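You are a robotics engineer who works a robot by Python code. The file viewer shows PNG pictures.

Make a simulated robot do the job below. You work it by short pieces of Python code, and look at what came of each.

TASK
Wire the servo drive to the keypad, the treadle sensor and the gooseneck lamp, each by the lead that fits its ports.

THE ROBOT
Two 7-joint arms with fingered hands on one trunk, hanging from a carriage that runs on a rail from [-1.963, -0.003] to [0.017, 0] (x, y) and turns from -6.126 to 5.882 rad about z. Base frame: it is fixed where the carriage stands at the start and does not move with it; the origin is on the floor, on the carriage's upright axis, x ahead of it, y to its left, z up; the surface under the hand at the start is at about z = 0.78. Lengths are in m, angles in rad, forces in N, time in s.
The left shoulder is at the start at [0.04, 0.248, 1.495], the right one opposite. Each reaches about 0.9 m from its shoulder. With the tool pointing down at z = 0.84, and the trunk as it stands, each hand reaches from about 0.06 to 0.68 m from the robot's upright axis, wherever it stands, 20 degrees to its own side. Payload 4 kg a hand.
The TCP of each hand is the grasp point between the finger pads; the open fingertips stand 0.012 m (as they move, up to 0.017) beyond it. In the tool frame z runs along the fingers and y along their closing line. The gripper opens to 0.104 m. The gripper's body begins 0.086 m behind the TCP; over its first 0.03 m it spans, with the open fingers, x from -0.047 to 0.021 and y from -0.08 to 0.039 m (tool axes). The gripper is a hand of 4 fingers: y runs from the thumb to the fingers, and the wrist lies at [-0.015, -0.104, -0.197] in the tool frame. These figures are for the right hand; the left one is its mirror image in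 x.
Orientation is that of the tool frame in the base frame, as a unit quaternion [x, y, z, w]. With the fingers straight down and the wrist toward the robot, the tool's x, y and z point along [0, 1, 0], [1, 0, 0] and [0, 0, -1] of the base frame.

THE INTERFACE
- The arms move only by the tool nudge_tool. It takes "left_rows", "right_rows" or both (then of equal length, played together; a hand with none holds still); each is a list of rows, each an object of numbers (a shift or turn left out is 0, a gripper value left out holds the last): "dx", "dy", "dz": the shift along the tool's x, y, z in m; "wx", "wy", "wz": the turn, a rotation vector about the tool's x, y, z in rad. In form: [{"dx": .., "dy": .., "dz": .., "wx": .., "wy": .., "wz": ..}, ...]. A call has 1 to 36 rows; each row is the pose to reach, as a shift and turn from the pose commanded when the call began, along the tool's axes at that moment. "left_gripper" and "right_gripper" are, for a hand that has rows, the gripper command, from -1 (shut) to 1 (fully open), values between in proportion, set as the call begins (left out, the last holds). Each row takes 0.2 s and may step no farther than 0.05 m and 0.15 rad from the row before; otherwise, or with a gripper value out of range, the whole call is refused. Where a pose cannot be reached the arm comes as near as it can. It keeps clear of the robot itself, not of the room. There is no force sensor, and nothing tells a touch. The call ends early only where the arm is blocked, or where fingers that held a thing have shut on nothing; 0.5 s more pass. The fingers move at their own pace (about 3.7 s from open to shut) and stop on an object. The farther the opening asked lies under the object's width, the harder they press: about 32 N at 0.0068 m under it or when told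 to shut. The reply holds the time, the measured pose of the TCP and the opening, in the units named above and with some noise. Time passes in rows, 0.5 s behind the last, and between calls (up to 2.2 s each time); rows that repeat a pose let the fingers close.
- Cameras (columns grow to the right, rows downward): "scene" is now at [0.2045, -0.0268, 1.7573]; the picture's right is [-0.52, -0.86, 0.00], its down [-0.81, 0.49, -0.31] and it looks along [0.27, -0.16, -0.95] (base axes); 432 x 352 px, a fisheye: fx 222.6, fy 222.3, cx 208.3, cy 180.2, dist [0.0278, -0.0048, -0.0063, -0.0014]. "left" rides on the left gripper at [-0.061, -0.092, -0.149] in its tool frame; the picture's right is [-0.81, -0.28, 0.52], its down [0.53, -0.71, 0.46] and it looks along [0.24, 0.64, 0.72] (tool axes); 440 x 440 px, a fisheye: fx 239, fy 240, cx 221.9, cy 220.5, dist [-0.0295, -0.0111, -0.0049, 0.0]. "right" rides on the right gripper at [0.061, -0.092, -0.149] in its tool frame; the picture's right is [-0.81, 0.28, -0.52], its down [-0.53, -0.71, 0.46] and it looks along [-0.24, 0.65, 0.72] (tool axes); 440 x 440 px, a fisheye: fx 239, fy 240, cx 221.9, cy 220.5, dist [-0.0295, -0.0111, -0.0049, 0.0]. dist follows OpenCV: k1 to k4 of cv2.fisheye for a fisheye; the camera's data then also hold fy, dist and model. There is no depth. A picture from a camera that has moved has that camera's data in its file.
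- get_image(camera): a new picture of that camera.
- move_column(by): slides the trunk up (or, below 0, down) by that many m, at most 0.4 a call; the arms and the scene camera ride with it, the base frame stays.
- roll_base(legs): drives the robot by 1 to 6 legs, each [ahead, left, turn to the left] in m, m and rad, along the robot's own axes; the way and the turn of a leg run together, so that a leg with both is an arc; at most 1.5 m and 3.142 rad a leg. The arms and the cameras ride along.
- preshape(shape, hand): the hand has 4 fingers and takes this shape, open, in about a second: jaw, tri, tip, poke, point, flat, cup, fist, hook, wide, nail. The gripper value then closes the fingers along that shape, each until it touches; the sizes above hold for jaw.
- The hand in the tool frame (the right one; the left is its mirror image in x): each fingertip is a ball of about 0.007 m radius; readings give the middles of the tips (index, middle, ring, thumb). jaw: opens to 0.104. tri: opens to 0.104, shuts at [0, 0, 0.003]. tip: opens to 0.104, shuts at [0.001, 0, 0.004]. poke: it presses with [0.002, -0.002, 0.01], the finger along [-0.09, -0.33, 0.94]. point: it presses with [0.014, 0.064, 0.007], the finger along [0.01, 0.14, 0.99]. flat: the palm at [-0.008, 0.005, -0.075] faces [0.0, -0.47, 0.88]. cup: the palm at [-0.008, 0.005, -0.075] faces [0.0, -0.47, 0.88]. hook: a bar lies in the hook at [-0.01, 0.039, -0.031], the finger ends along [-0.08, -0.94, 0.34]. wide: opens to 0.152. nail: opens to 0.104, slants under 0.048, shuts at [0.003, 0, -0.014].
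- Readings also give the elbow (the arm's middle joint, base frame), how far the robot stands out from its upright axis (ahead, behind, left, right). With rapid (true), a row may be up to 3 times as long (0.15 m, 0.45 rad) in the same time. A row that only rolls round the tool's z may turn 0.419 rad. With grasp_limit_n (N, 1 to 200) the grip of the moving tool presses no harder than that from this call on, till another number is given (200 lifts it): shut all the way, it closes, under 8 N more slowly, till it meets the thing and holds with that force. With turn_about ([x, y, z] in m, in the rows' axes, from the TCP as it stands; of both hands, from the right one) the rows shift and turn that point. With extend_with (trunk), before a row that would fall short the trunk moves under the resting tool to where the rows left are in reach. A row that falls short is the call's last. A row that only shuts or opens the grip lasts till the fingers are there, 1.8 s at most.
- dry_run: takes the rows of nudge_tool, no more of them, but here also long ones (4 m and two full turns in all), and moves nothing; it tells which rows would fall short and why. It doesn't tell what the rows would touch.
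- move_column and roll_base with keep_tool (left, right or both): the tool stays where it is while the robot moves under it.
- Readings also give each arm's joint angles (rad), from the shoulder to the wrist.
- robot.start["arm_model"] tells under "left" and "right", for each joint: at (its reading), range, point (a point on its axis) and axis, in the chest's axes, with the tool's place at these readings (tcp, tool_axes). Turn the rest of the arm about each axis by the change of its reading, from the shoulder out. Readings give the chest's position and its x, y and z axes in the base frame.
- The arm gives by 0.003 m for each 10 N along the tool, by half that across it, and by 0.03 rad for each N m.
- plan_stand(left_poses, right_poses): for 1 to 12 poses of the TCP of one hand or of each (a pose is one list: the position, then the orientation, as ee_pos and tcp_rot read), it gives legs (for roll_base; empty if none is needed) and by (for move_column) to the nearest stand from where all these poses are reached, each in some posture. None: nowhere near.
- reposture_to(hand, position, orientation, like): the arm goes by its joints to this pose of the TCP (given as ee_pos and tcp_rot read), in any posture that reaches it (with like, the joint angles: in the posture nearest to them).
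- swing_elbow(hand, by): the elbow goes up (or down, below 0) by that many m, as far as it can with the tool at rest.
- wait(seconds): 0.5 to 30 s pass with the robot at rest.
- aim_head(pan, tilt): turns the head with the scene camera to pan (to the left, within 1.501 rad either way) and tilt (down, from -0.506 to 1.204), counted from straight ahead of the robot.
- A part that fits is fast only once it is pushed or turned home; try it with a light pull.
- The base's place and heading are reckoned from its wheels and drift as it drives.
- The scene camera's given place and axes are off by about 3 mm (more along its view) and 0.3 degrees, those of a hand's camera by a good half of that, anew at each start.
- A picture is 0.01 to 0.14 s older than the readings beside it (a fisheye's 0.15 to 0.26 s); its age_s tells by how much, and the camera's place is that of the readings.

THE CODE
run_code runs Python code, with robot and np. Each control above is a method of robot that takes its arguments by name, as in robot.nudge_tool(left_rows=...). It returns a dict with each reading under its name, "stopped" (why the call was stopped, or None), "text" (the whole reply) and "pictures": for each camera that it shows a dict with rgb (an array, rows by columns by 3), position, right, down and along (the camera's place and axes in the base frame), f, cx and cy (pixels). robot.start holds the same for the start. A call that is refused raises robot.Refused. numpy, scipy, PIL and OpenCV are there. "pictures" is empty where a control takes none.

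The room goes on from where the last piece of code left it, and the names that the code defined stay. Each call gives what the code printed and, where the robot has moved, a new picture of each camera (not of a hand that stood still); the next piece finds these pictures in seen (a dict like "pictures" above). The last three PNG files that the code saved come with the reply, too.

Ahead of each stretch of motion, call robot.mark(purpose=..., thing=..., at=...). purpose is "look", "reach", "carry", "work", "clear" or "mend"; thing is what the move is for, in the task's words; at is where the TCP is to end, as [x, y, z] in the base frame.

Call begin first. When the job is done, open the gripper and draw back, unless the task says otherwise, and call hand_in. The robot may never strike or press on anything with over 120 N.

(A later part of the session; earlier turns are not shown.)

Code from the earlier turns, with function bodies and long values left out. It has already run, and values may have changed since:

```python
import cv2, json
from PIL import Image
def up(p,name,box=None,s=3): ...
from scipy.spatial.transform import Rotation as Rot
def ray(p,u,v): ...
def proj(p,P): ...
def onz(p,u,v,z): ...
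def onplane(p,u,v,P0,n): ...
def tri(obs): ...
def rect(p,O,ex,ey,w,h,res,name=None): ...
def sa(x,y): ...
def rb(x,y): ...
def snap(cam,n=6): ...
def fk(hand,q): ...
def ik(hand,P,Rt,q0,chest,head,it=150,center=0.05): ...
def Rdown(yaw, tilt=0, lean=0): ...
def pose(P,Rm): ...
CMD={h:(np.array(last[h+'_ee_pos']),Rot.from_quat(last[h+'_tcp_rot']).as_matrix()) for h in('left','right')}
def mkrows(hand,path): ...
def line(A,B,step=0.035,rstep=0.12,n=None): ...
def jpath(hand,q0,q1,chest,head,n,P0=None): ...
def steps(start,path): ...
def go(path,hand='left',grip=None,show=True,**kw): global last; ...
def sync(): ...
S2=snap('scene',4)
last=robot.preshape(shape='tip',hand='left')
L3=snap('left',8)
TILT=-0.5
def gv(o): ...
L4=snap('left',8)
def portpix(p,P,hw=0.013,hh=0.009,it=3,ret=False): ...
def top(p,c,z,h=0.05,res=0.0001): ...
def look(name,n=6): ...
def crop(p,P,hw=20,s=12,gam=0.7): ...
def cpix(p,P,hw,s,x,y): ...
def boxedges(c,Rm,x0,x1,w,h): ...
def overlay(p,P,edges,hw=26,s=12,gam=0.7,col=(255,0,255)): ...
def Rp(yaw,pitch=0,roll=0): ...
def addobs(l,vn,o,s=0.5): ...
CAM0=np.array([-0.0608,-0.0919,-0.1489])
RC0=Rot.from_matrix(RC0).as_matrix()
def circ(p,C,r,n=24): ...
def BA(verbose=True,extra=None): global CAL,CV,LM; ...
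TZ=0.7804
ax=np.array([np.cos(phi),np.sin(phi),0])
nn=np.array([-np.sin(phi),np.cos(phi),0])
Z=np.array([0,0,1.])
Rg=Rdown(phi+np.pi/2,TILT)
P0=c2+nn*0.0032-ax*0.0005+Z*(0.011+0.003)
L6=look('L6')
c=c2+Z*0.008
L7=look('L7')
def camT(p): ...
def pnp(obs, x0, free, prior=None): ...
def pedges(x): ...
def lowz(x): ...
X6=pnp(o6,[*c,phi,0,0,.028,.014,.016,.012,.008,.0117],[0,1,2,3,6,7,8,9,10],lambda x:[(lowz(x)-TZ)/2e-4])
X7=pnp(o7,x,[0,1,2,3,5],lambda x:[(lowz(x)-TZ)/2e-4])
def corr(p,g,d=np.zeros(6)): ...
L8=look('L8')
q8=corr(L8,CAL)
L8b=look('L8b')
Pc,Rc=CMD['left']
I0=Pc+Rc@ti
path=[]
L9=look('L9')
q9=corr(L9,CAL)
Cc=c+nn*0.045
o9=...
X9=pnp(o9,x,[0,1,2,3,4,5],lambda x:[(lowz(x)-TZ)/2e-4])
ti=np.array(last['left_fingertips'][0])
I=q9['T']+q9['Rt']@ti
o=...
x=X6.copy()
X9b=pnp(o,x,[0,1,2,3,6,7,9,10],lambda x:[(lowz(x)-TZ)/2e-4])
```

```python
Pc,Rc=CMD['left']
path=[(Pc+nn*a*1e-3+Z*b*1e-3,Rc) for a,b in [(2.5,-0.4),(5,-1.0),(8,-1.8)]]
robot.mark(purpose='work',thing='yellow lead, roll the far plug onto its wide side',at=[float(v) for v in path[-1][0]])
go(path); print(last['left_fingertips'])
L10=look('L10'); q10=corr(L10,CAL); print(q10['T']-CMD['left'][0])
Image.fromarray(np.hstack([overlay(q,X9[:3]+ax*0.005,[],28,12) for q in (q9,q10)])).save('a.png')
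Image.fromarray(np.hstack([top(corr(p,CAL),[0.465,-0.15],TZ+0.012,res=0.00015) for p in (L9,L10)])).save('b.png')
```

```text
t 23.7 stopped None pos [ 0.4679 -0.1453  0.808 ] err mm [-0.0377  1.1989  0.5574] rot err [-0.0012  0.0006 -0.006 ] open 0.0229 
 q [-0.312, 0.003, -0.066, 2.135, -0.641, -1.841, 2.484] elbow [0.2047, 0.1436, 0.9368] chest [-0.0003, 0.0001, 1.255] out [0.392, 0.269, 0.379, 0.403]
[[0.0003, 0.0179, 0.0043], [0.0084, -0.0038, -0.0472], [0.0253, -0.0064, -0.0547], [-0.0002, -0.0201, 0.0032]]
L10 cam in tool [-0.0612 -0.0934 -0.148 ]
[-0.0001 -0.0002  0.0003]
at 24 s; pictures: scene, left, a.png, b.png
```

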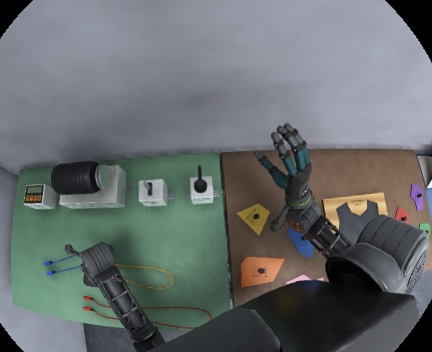

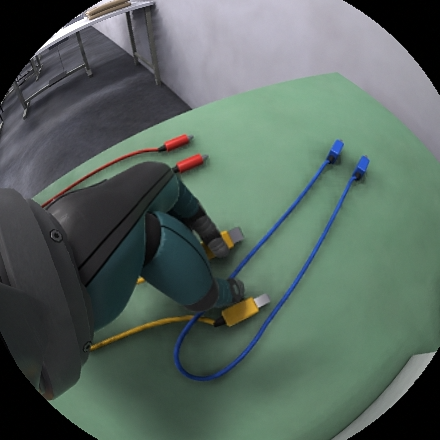

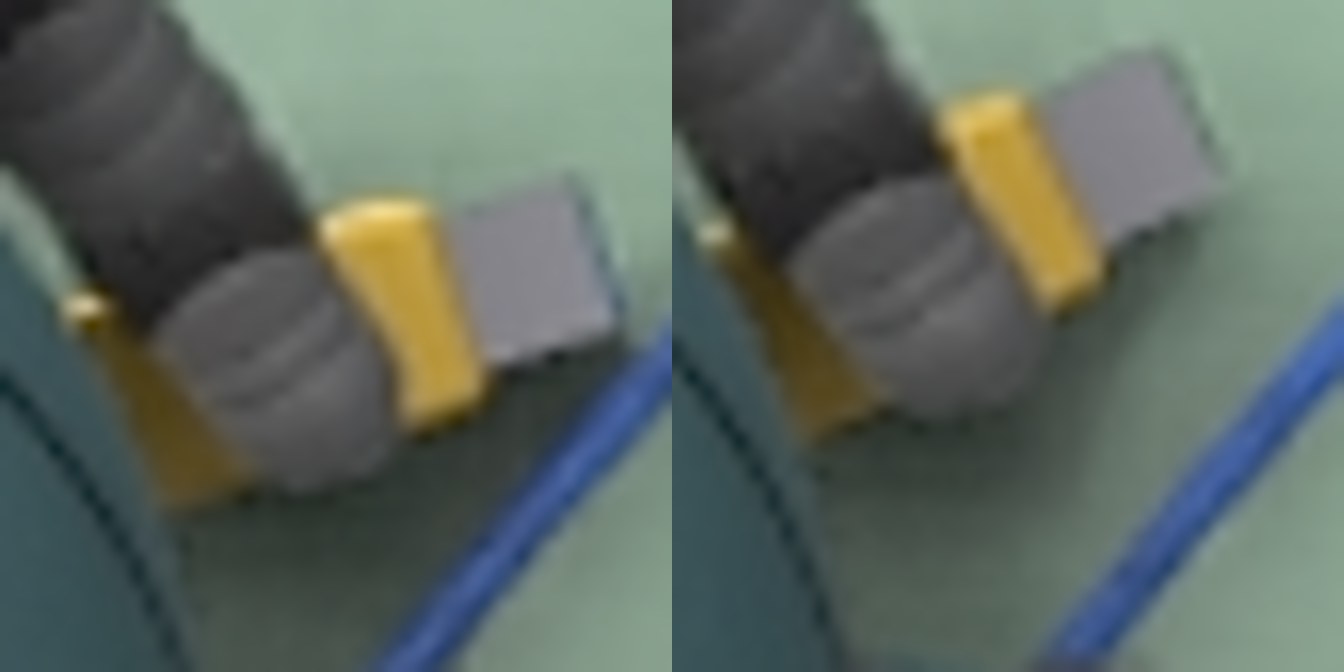

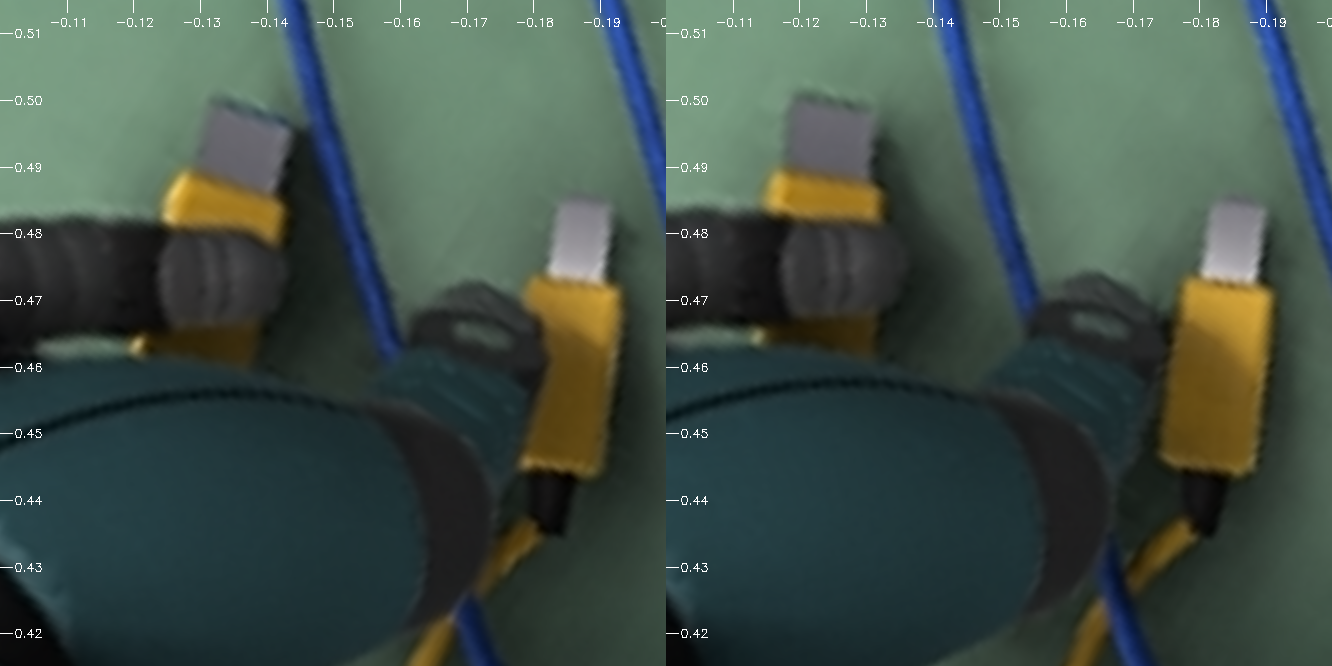

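```python
def rays(p,U,V):
    x=(U-p['cx'])/p['f']; y=(V-p['cy'])/p['fy']; td=np.hypot(x,y); k=p['dist']; th=td.copy()
    for _ in range(8):
        th-=(th*(1+k[0]*th**2+k[1]*th**4+k[2]*th**6+k[3]*th**8)-td)/(1+3*k[0]*th**2+5*k[1]*th**4+7*k[2]*th**6+9*k[3]*th**8)
    s=np.sin(th)/np.maximum(td,1e-9)
    return (x*s)[...,None]*p['right']+(y*s)[...,None]*p['down']+np.cos(th)[...,None]*p['along']
def visedges(x,cam):
    # visible edges of body and nose (own-box visibility), with a list of sample points hidden by the other box removed
    Rm=Rp(*x[3:6]); o=Rm.T@(cam-x[:3]); out=[]
    B=[(np.array([-x[6]/2,-x[7]/2,-x[8]/2]),np.array([x[6]/2,x[7]/2,x[8]/2])),(np.array([x[6]/2,-x[10]/2,-x[11]/2]),np.array([x[6]/2+x[9],x[10]/2,x[11]/2]))]
    def hidden(P):
        d=P-o
        for lo,hi in B:
            t1=(lo+2e-5-o)/d; t2=(hi-2e-5-o)/d
            a=np.minimum(t1,t2).max(); b=np.maximum(t1,t2).min()
            if a<b and a<1: return True
        return False
    for lo,hi in B:
        V=np.array([[a,b,c_] for a in(lo[0],hi[0]) for b in(lo[1],hi[1]) for c_ in(lo[2],hi[2])])
        for i in range(8):
            for j in range(i):
                if bin(i^j).count('1')==1:
                    for s in range(8):
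                        a=V[i]+(V[j]-V[i])*s/8; b=V[i]+(V[j]-V[i])*(s+1)/8
                        if not hidden((a+b)/2): out.append((x[:3]+Rm@a,x[:3]+Rm@b))
    return out
ims=[]
for roll in (-1.25,-1.57):
    o=[(cpix(q10,X9[:3]+ax*0.005,28,12,xy[0]-672,xy[1]),k) for xy,k in [((1022,88),('b',1,-1,1)),((1108,272),('b',1,-1,-1)),((812,442),('b',-1,-1,-1)),((1156,50),('t',1,-1,1)),((1218,188),('t',1,-1,-1)),((695,226),('b',-1,-1,1)),((1100,246),('t',-1,-1,-1))]]
    x=np.array([0.474,-0.125,0.787,-0.1,0,roll,0.028,0.0135,0.017,0.012,0.008,0.012])
    X10=pnp(o,x,[0,1,2,3,8,11],lambda x:[(lowz(x)-TZ)/2e-4]); print(X10)
    I=q10['T']+q10['Rt']@ti; print('index in plug',Rp(*X10[3:6]).T@(I-X10[:3]))
    ims.append(overlay(q10,X10[:3]+ax*0.005,visedges(X10,q10['position']),28,12))
Image.fromarray(np.hstack(ims)).save('a.png')
```

```text
cost 61.413179027751305
[ 0.4746 -0.1221  0.7891 -0.0827  0.     -1.25    0.028   0.0135  0.0161
  0.012   0.008   0.0113]
index in plug [ 0.0003 -0.0129 -0.0056]
cost 64.03147719488838
[ 0.4749 -0.1232  0.7869 -0.0813  0.     -1.57    0.028   0.0135  0.0174
  0.012   0.008   0.0116]
index in plug [ 0.     -0.0127 -0.0084]
at 24 s; pictures: a.png
```

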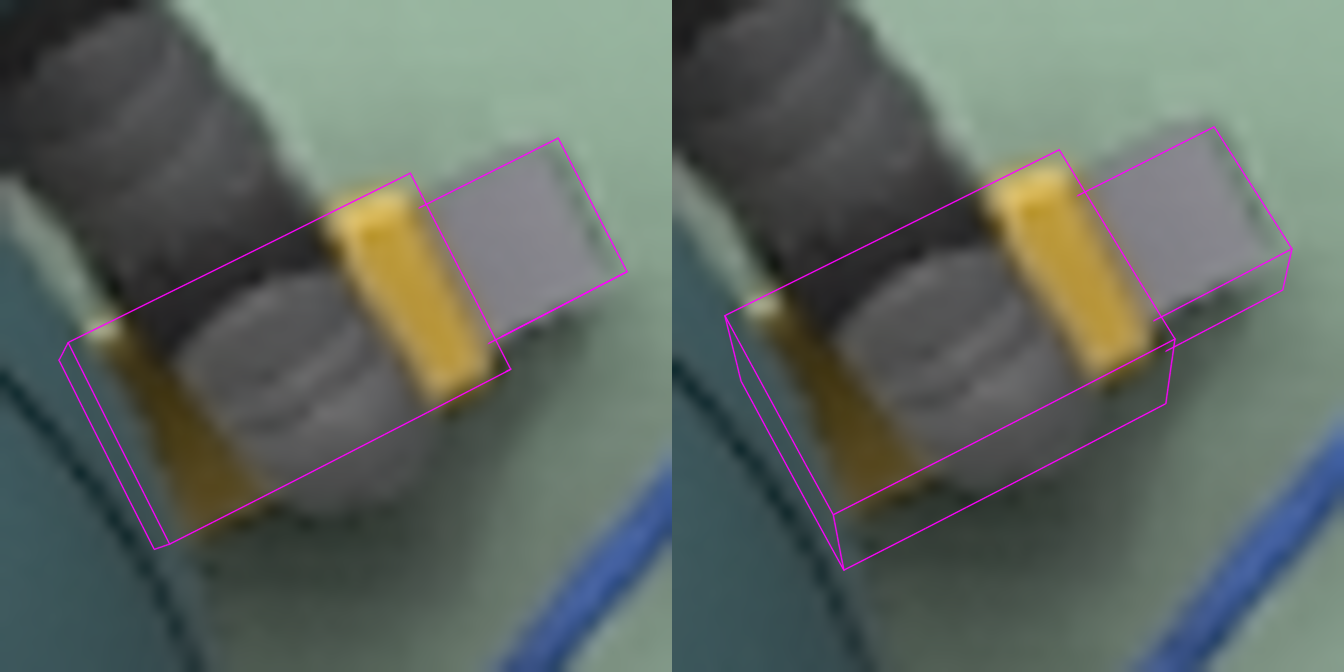

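```python
Pc,Rc=CMD['left']; n2=np.array([0.1,0.995,0])
path=[(Pc+n2*a*1e-3+Z*b*1e-3,Rc) for a,b in [(2,-0.3),(4,-0.6),(6.5,-0.9)]]
robot.mark(purpose='work',thing='yellow lead, roll the far plug onto its wide side',at=[float(v) for v in path[-1][0]])
go(path); print(last['left_fingertips'])
L11=look('L11'); q11=corr(L11,CAL); print(q11['T']-CMD['left'][0])
Image.fromarray(np.hstack([overlay(q,X10[:3]+ax*0.005,[],28,12) for q in (q10,q11)])).save('a.png')
Image.fromarray(np.hstack([top(corr(p,CAL),[0.465,-0.15],TZ+0.012,res=0.00015) for p in (L10,L11)])).save('b.png')
```

```text
t 24.8 stopped None pos [ 0.4697 -0.1415  0.8074] err mm [ 1.1123 -1.4686  0.8574] rot err [-0.001   0.0025 -0.0063] open 0.0222 
 q [-0.33, 0.005, -0.059, 2.143, -0.637, -1.831, 2.484] elbow [0.2023, 0.1455, 0.9372] chest [-0.0002, -0.0003, 1.255] out [0.388, 0.269, 0.381, 0.403]
[[-0.0007, 0.0157, 0.0029], [0.0084, -0.0038, -0.0472], [0.0253, -0.0064, -0.0547], [-0.0002, -0.0201, 0.0032]]
L11 cam in tool [-0.0596 -0.0925 -0.1479]
[ 0.0005 -0.002  -0.0001]
at 25 s; pictures: scene, left, a.png, b.png
```

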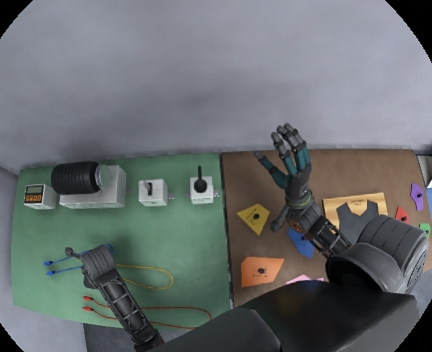

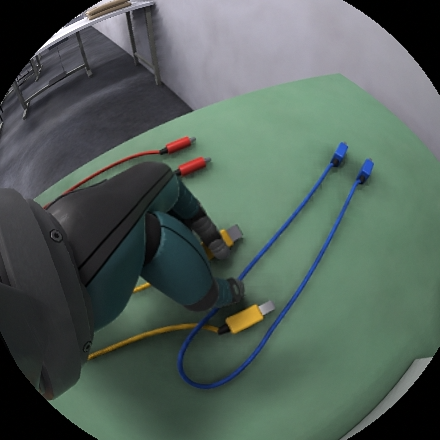

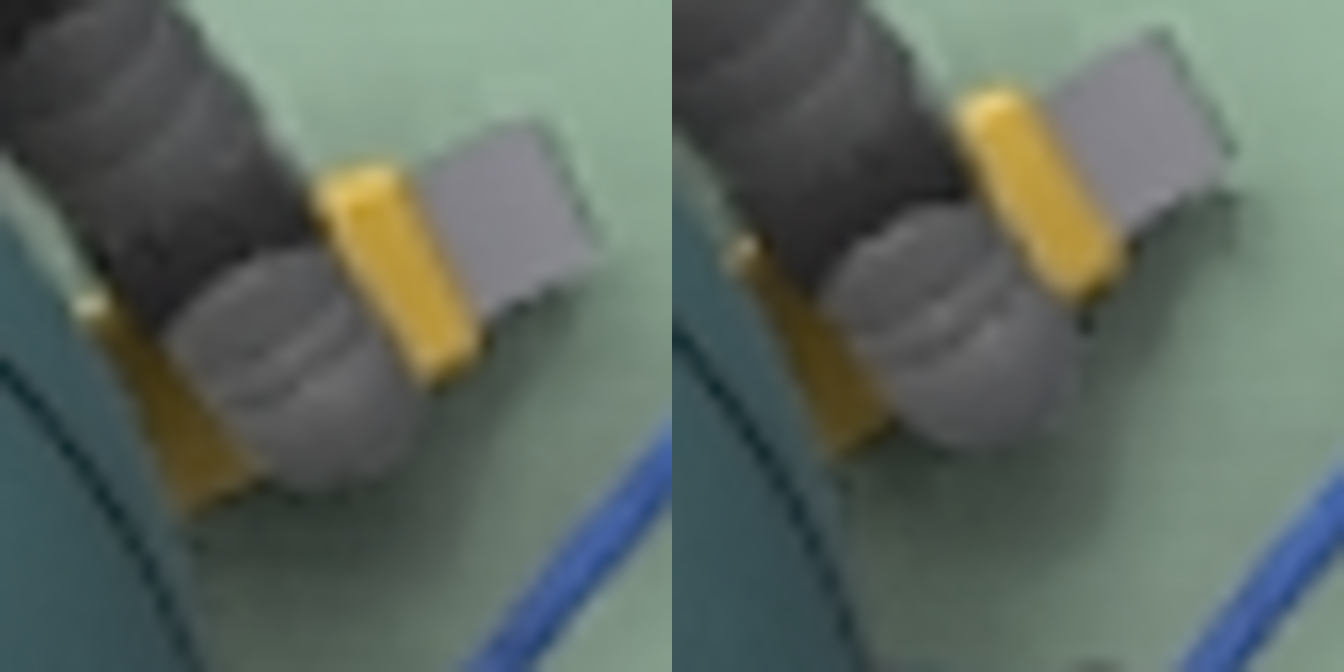

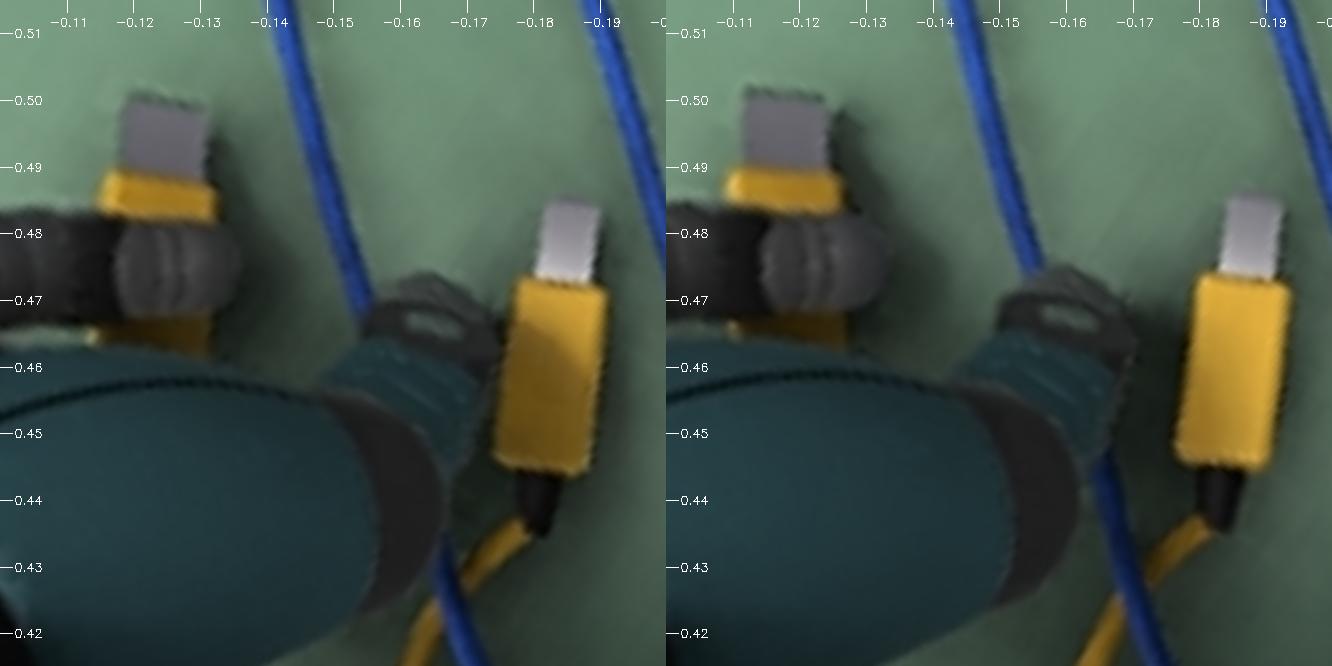

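```python
Pc,Rc=CMD['left']
path=[(Pc+n2*a*1e-3+Z*b*1e-3,Rc) for a,b in [(1,2.5),(4,4.5),(8,5.5)]]
robot.mark(purpose='work',thing='yellow lead, roll the far plug onto its wide side',at=[float(v) for v in path[-1][0]])
go(path); print(last['left_fingertips'])
L12=look('L12'); q12=corr(L12,CAL); print(q12['T']-CMD['left'][0])
Image.fromarray(np.hstack([overlay(q,X10[:3]+ax*0.005+n2*0.008,[],28,12) for q in (q11,q12)])).save('a.png')
Image.fromarray(np.hstack([top(corr(p,CAL),[0.465,-0.14],TZ+0.012,res=0.00015) for p in (L11,L12)])).save('b.png')
```

```text
t 25.9 stopped None pos [ 0.4705 -0.132   0.8105] err mm [ 1.1123  0.0714 -1.5426] rot err [ 0.0012  0.0027 -0.0057] open 0.0233 
 q [-0.351, 0.01, -0.045, 2.171, -0.628, -1.833, 2.471] elbow [0.1991, 0.1517, 0.9382] chest [-0.0003, 0.0, 1.2549] out [0.381, 0.269, 0.387, 0.403]
[[0.0001, 0.0195, 0.0049], [0.0084, -0.0038, -0.0472], [0.0253, -0.0064, -0.0547], [-0.0002, -0.0201, 0.0032]]
L12 cam in tool [-0.0614 -0.093  -0.1494]
[ 0.0013 -0.0009 -0.0008]
at 26 s; pictures: scene, left, a.png, b.png
```

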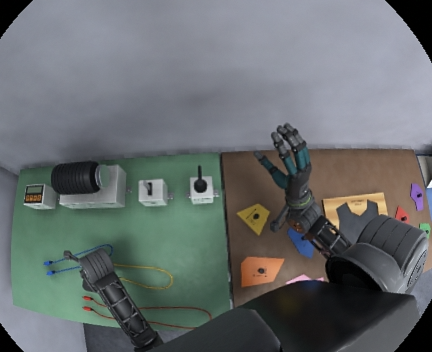

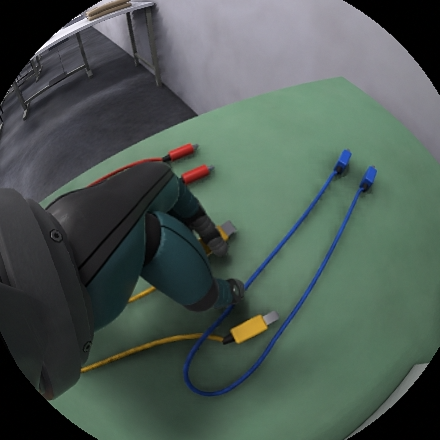

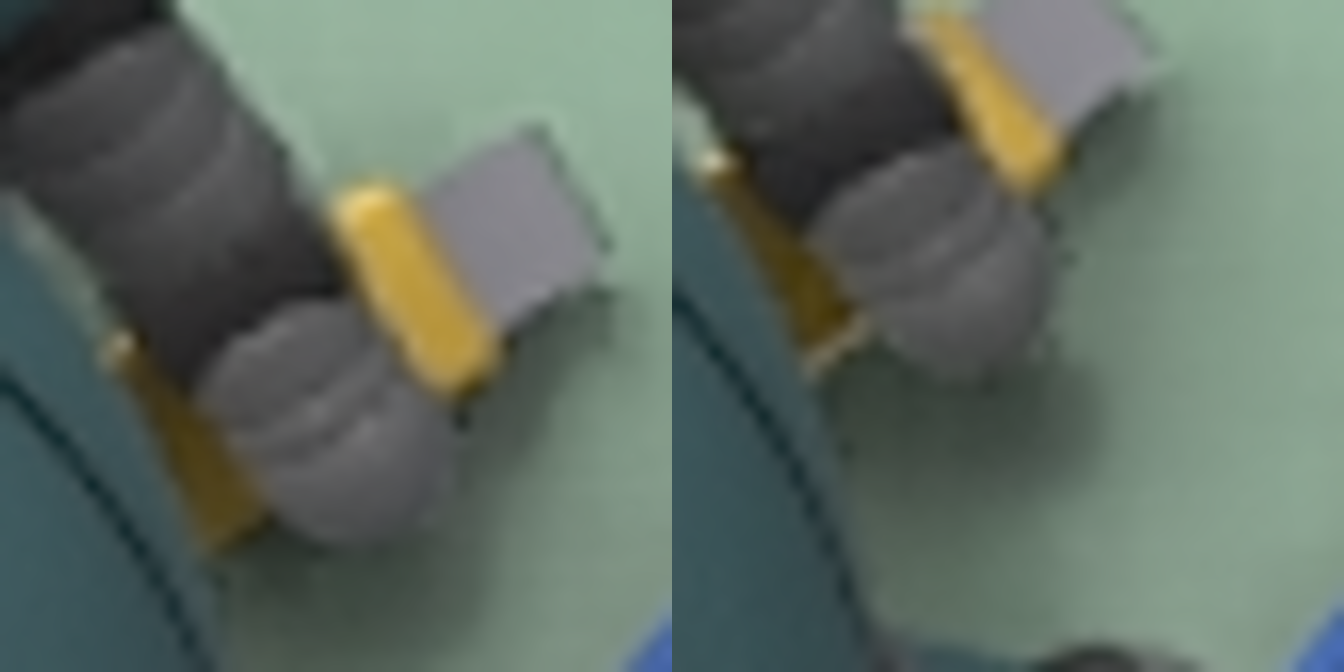

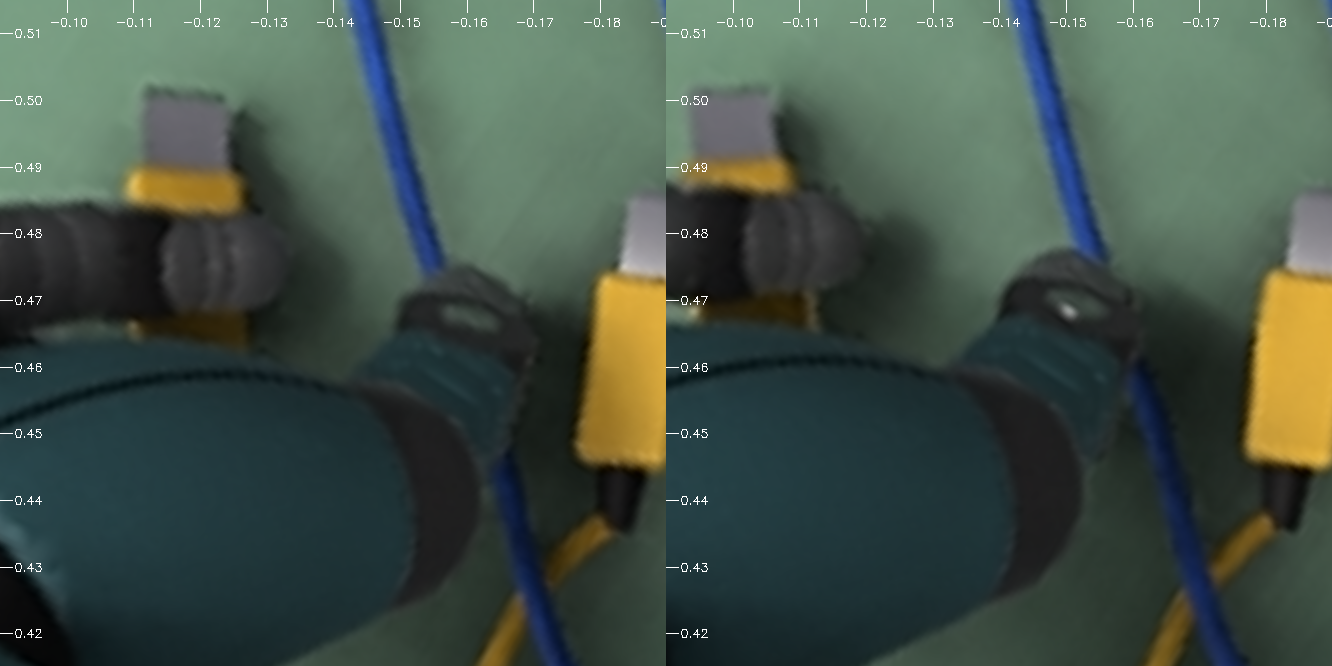

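```python
Pp=np.array([0.478,-0.102,0.79])
a=crop(q12,Pp,30,12,0.6)
hsv=cv2.cvtColor(a,cv2.COLOR_RGB2HSV); yl=np.clip((a[...,0].astype(float)-a[...,2])/(a[...,1]+1.)*400+40,0,255).astype(np.uint8)
I=q12['T']+q12['Rt']@L12['tips'][0]
x=np.array([0.476,-0.1025,TZ+0.0068,0.08,0,-1.57,0.028,0.0135,0.017,0.012,0.008,0.012])
Image.fromarray(np.hstack([a,overlay(q12,Pp,visedges(x,q12['position'])+circ(q12,I,0.007),30,12,0.6)])).save('a.png')
print(I,q12['position'])
S4=snap('scene',8); up(S4,'b.png',(30,200,200,340),7)
up(L12,'c.png',(60,120,400,420),4)
```

```text
[ 0.478  -0.1165  0.8023] [ 0.439  -0.1769  0.9895]
at 26 s; pictures: a.png, b.png, c.png
```

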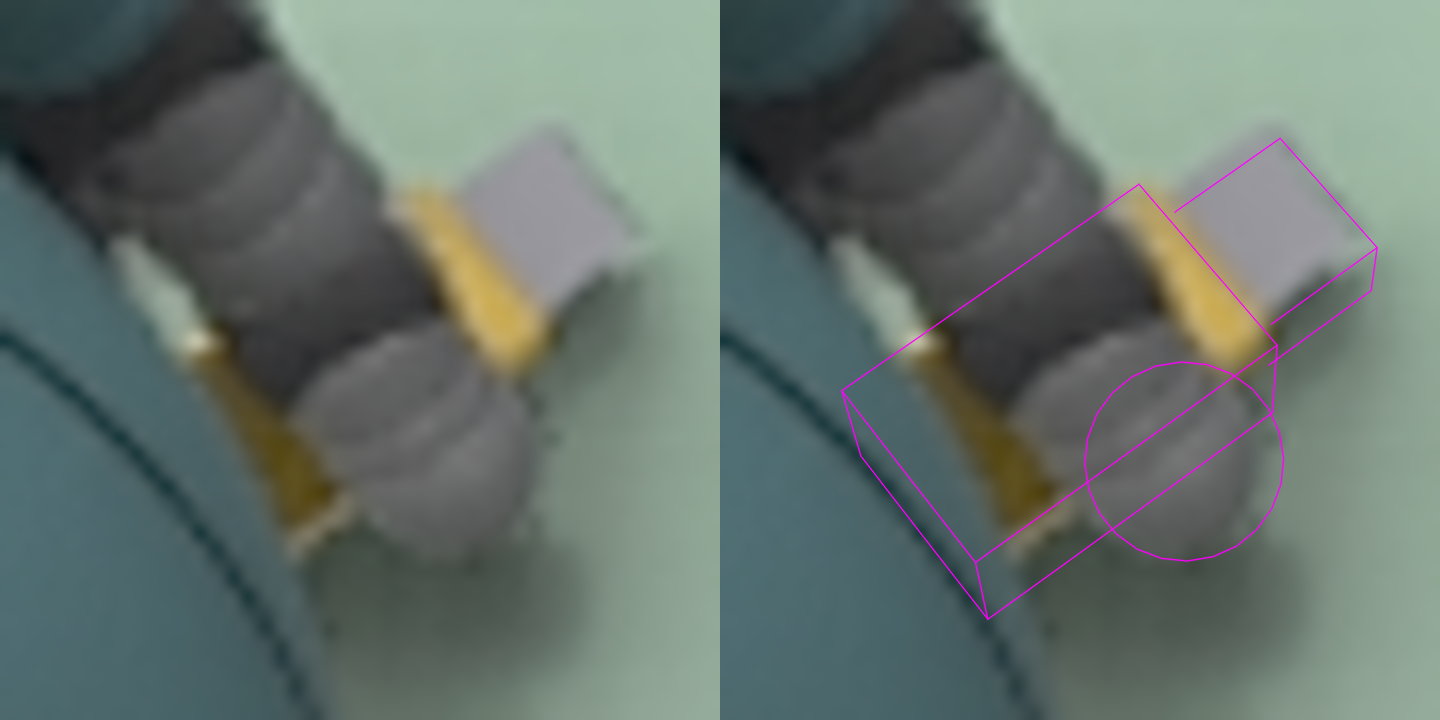

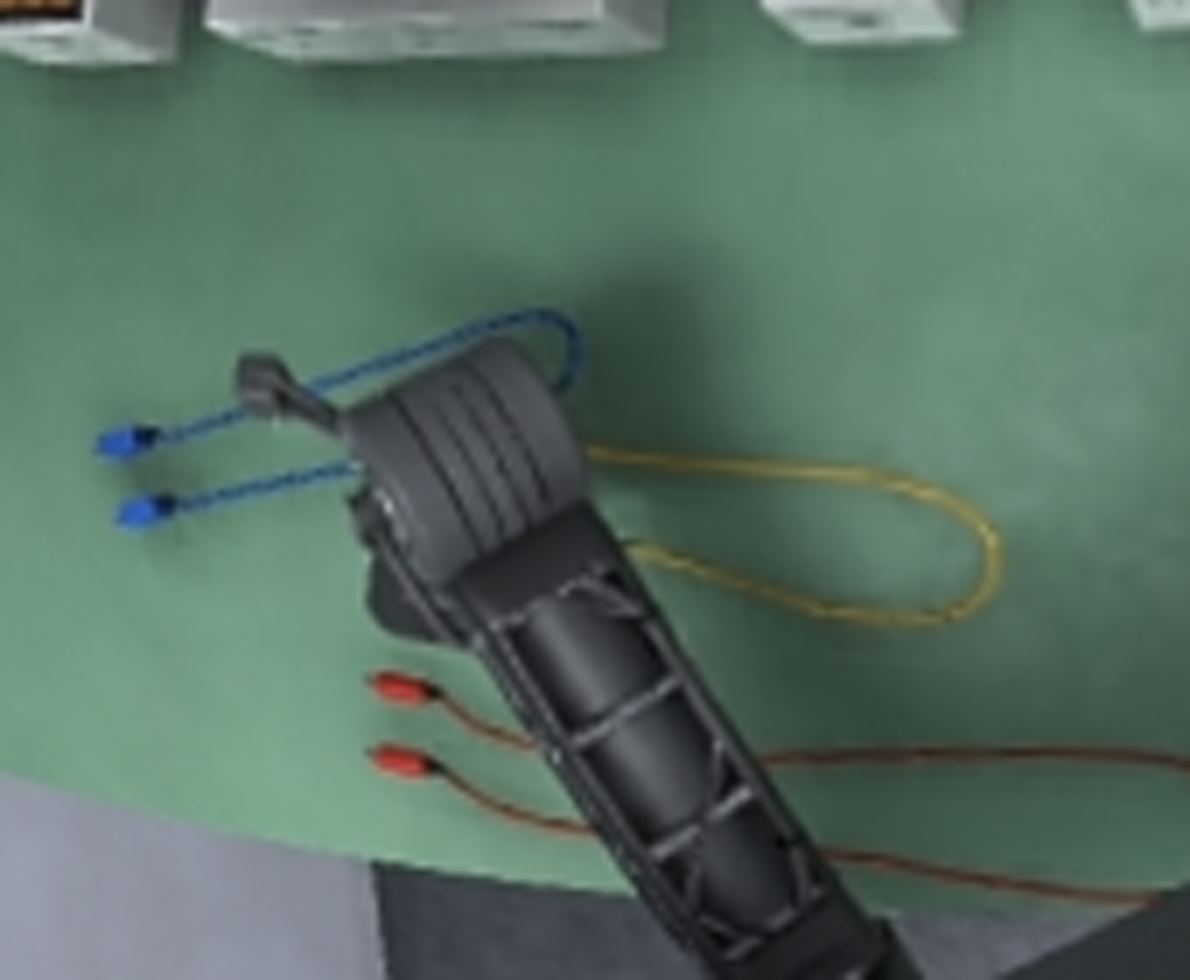

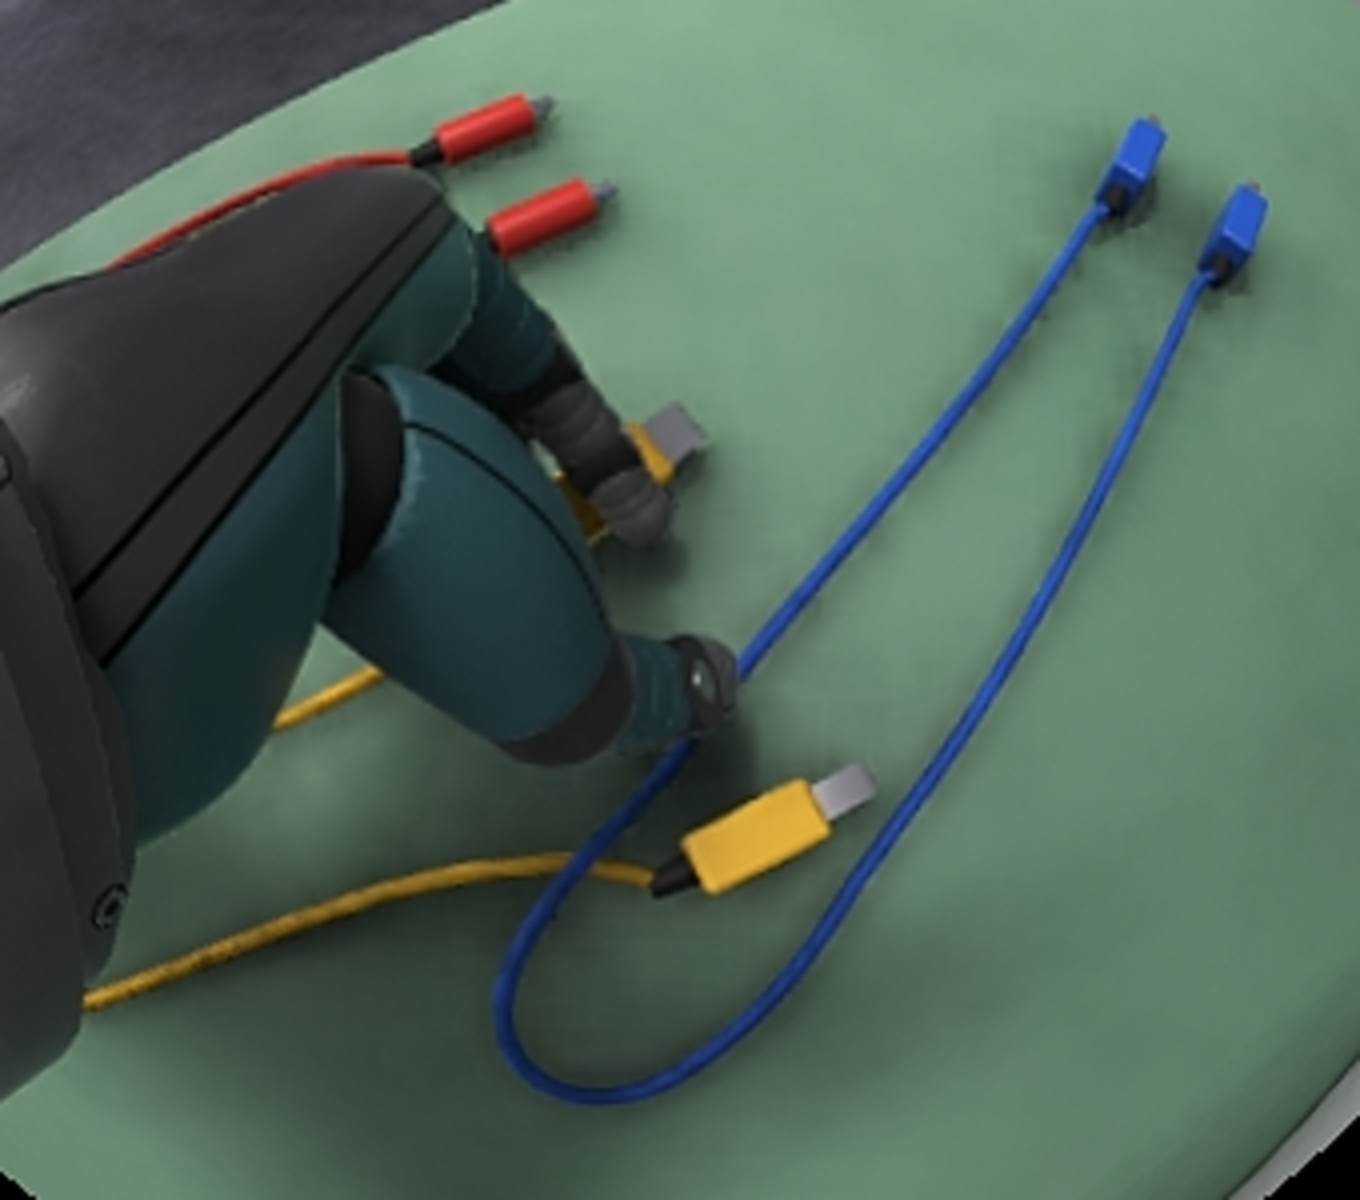

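```python
c1=np.array([0.476,-0.1025,TZ+0.009])
Pc,Rc=CMD['left']
for ln in (0,-0.15,-0.3):
    Rg=Rdown(0.08+np.pi/2,TILT,ln); A=(c1+Z*0.032,Rg)
    up1=(Pc+Z*0.012,Rc)
    path=[up1]+line(up1,A,rstep=0.1)
    print(ln,robot.dry_run(left_rows=mkrows('left',path+line(A,(c1+Z*0.003,Rg),n=2)))['text'])
Rg=Rdown(0.08+np.pi/2,TILT,0); A=(c1+Z*0.032,Rg); path=[up1]+line(up1,A,rstep=0.1)
robot.mark(purpose='reach',thing='yellow lead, far plug',at=[float(v) for v in A[0]])
go(path,grip=gv(0.034))
L13=look('L13'); q13=corr(L13,CAL)
Image.fromarray(np.hstack([crop(q,Pp,30,12,0.6) for q in (q12,q13)])).save('a.png')
```

```text
0 left hand would fall short: row 6, 7 (row 6: the arm would meet the robot's body; short by 0.004 m and 0.052 rad; another posture of the arm reaches the last pose; with extend_with the robot looks for a place from which the rows are in reach)
left fingertips at the last pose, as now bent (base frame): [[0.477, -0.084, 0.788], [0.447, -0.109, 0.829], [0.429, -0.114, 0.828], [0.48, -0.123, 0.789]]
-0.15 left hand would fall short: row 6, 7, 8, 9 (row 6: the arm would meet the robot's body; short by 0.004 m and 0.07 rad; another posture of the arm reaches the last pose; with extend_with the robot looks for a place from which the rows are in reach)
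left fingertips at the last pose, as now bent (base frame): [[0.477, -0.084, 0.791], [0.447, -0.115, 0.828], [0.429, -0.119, 0.827], [0.479, -0.122, 0.786]]
-0.3 left hand would fall short: row 6, 7, 8, 9, 10 (row 6: the arm would meet the robot's body; short by 0.004 m and 0.087 rad; another posture of the arm reaches the last pose; with extend_with the robot looks for a place from which the rows are in reach)
left fingertips at the last pose, as now bent (base frame): [[0.477, -0.084, 0.794], [0.447, -0.12, 0.826], [0.43, -0.124, 0.825], [0.479, -0.121, 0.784]]
t 27.6 stopped None pos [ 0.4756 -0.1065  0.821 ] err mm [-0.4 -4.  -0.4] rot err [-0.0318  0.0034 -0.053 ] open 0.0325 
 q [-0.185, -0.201, 0.066, 2.016, -0.977, -2.009, 2.435] elbow [0.1708, 0.0749, 0.9344] chest [-0.0003, 0.0, 1.2545] out [0.415, 0.269, 0.395, 0.403]
L13 cam in tool [-0.061  -0.0923 -0.1491]
at 28 s; pictures: scene, left, a.png
```

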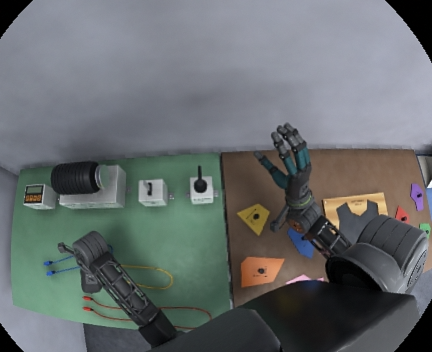

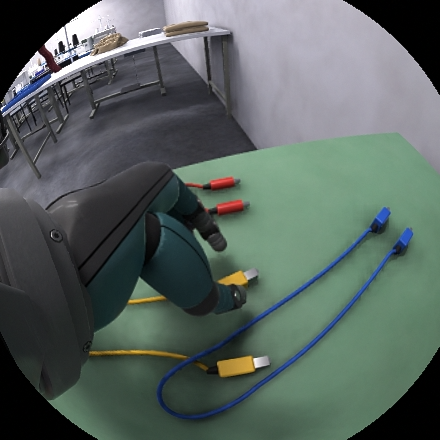

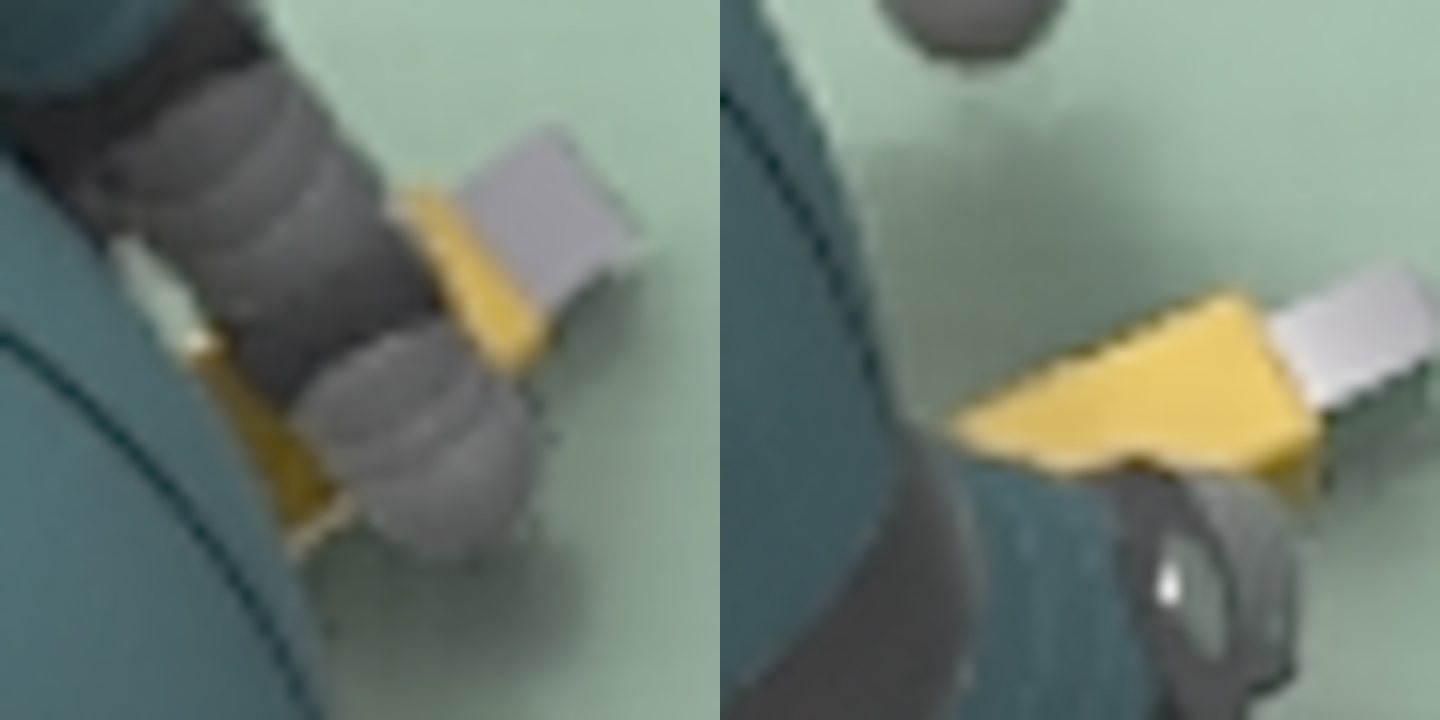

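```python
sync(); print(last['text'][:600])
def toolplane(q,x0,res=0.0002):
    O=q['T']+q['Rt']@np.array([x0,-0.08,-0.13])
    im=rect(q,O,q['Rt'][:,1],q['Rt'][:,2],0.16,0.16,res); im=((im/255.)**0.7*255).astype(np.uint8).copy()
    for y in np.arange(-0.08,0.081,0.01):
        cc=int((y+0.08)/res); cv2.line(im,(cc,0),(cc,im.shape[0] if abs(y-0.04)<1e-6 else 10),(255,255,0)); cv2.putText(im,'%d'%round(y*1000),(cc-10,22),0,0.4,(255,255,0))
    for z in np.arange(-0.12,0.031,0.01):
        r=int((z+0.13)/res); cv2.line(im,(0,r),(10,r),(255,255,0)); cv2.putText(im,'%d'%round(z*1000),(12,r+4),0,0.4,(255,255,0))
    for t in q['tips']: cv2.circle(im,(int((t[1]+0.08)/res),int((t[2]+0.13)/res)),int(0.007/res),(255,0,255))
    return im
Image.fromarray(np.hstack([toolplane(corr(p,CAL),-0.002) for p in (L6,L3)])).save('a.png')
up(S2,'b.png',(240,110,350,250),7)
```

```text
t: 27.6
left_ee_pos: [0.4756, -0.1065, 0.821]
left_tcp_rot: [-0.017, 0.969, -0.012, 0.245]
left_opening: 0.0325
left_shape: tip
left_fingertips: [[0.0002, 0.0237, 0.004], [0.0084, -0.0038, -0.0472], [0.0253, -0.0064, -0.0547], [-0.0003, -0.0251, 0.0024]]
left_joint angles: [-0.185, -0.201, 0.066, 2.016, -0.977, -2.009, 2.435]
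left_elbow: [0.1708, 0.0749, 0.9344]
left hand out of reach, approached as far as the arm can: row 6 (row 6: the arm would meet the robot's body; short by 0.005 m and 0.052 rad)
right_ee_pos: [-0.0631, -0.395, 1.1221]
right_tcp_rot: [0.616, 0.2, 0.245, 0.721]
right_openin
at 28 s; pictures: a.png, b.png
```

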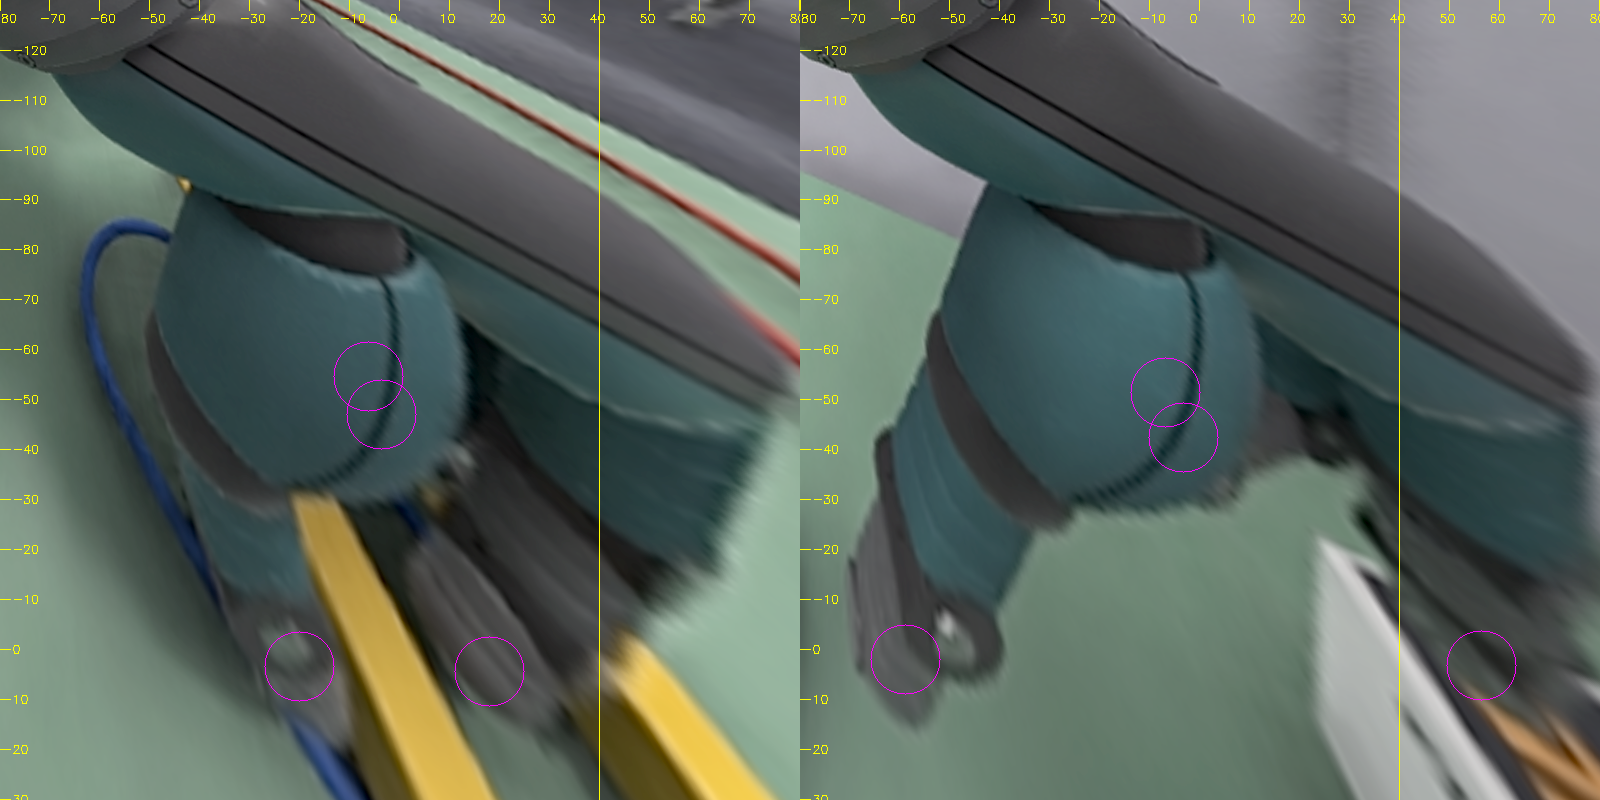

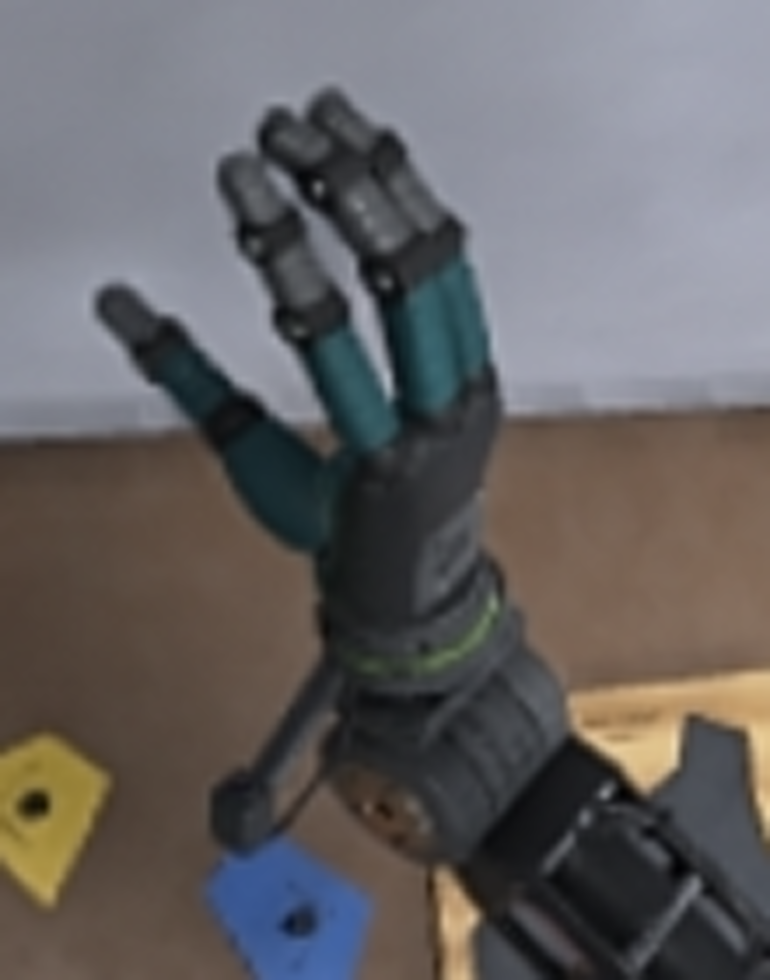

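```python
def Rins(hand,t,sl): return Rdown(0,-t,np.pi/2-sl) if hand=='left' else Rdown(-np.pi,t,np.pi/2-sl)
def Rpick(hand,phi,t,sl): return Rdown(phi+np.pi/2,-t,-sl) if hand=='left' else Rdown(phi-np.pi/2,t,-sl)
for hand in('left','right'):
  for t in (0.55,0.85):
    for n,x in (('T',0.24),('dK',0.391),('dT',0.467),('K',0.718)):
        r=robot.plan_stand(**{hand+'_poses':[pose([x,-0.34,0.825],Rins(hand,t,0.14)),pose([x,-0.28,0.84],Rins(hand,t,0.14))]})
        print(hand,t,n,r['text'].replace('\n',' '))
    for n,P,ph in (('y1',[0.476,-0.115,0.79],0.0),('y2',[0.458,-0.185,0.79],-0.11),('b',[0.68,-0.137,0.79],0.3)):
        r=robot.plan_stand(**{hand+'_poses':[pose(P,Rpick(hand,ph,t,0.14))]})
        print(hand,t,n,r['text'].replace('\n',' '))
```

```text
left 0.55 T legs: [] by: 0.0
left 0.55 dK legs: [] by: 0.0
left 0.55 dT legs: [] by: -0.1
left 0.55 K legs: None by: None
left 0.55 y1 legs: [] by: 0.0
left 0.55 y2 legs: [] by: 0.0
left 0.55 b legs: [] by: -0.2
left 0.85 T legs: [] by: 0.0
left 0.85 dK legs: [] by: 0.0
left 0.85 dT legs: [] by: 0.0
left 0.85 K legs: [[0.0, 0.0, -0.524]] by: -0.2
left 0.85 y1 legs: [] by: 0.0
left 0.85 y2 legs: [] by: 0.0
left 0.85 b legs: [] by: -0.2
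right 0.55 T legs: [] by: 0.0
right 0.55 dK legs: [[0.0, 0.0, 0.262]] by: 0.0
right 0.55 dT legs: [] by: -0.3
right 0.55 K legs: [[0.0, 0.0, 1.571]] by: 0.0
right 0.55 y1 legs: [[0.0, 0.0, 1.047]] by: 0.0
right 0.55 y2 legs: [[0.0, 0.0, 0.524]] by: -0.1
right 0.55 b legs: [[0.0, 0.0, 1.047]] by: -0.2
right 0.85 T legs: [] by: 0.0
right 0.85 dK legs: [[0.0, 0.0, 0.262]] by: 0.0
right 0.85 dT legs: [[0.0, 0.0, 0.262]] by: -0.2
right 0.85 K legs: [[0.0, 0.0, 1.571]] by: -0.1
right 0.85 y1 legs: [[0.0, 0.0, 1.047]] by: 0.0
right 0.85 y2 legs: [[0.0, 0.0, 0.524]] by: -0.2
right 0.85 b legs: [[0.0, 0.0, 1.047]] by: -0.2
at 28 s; pictures: scene
```

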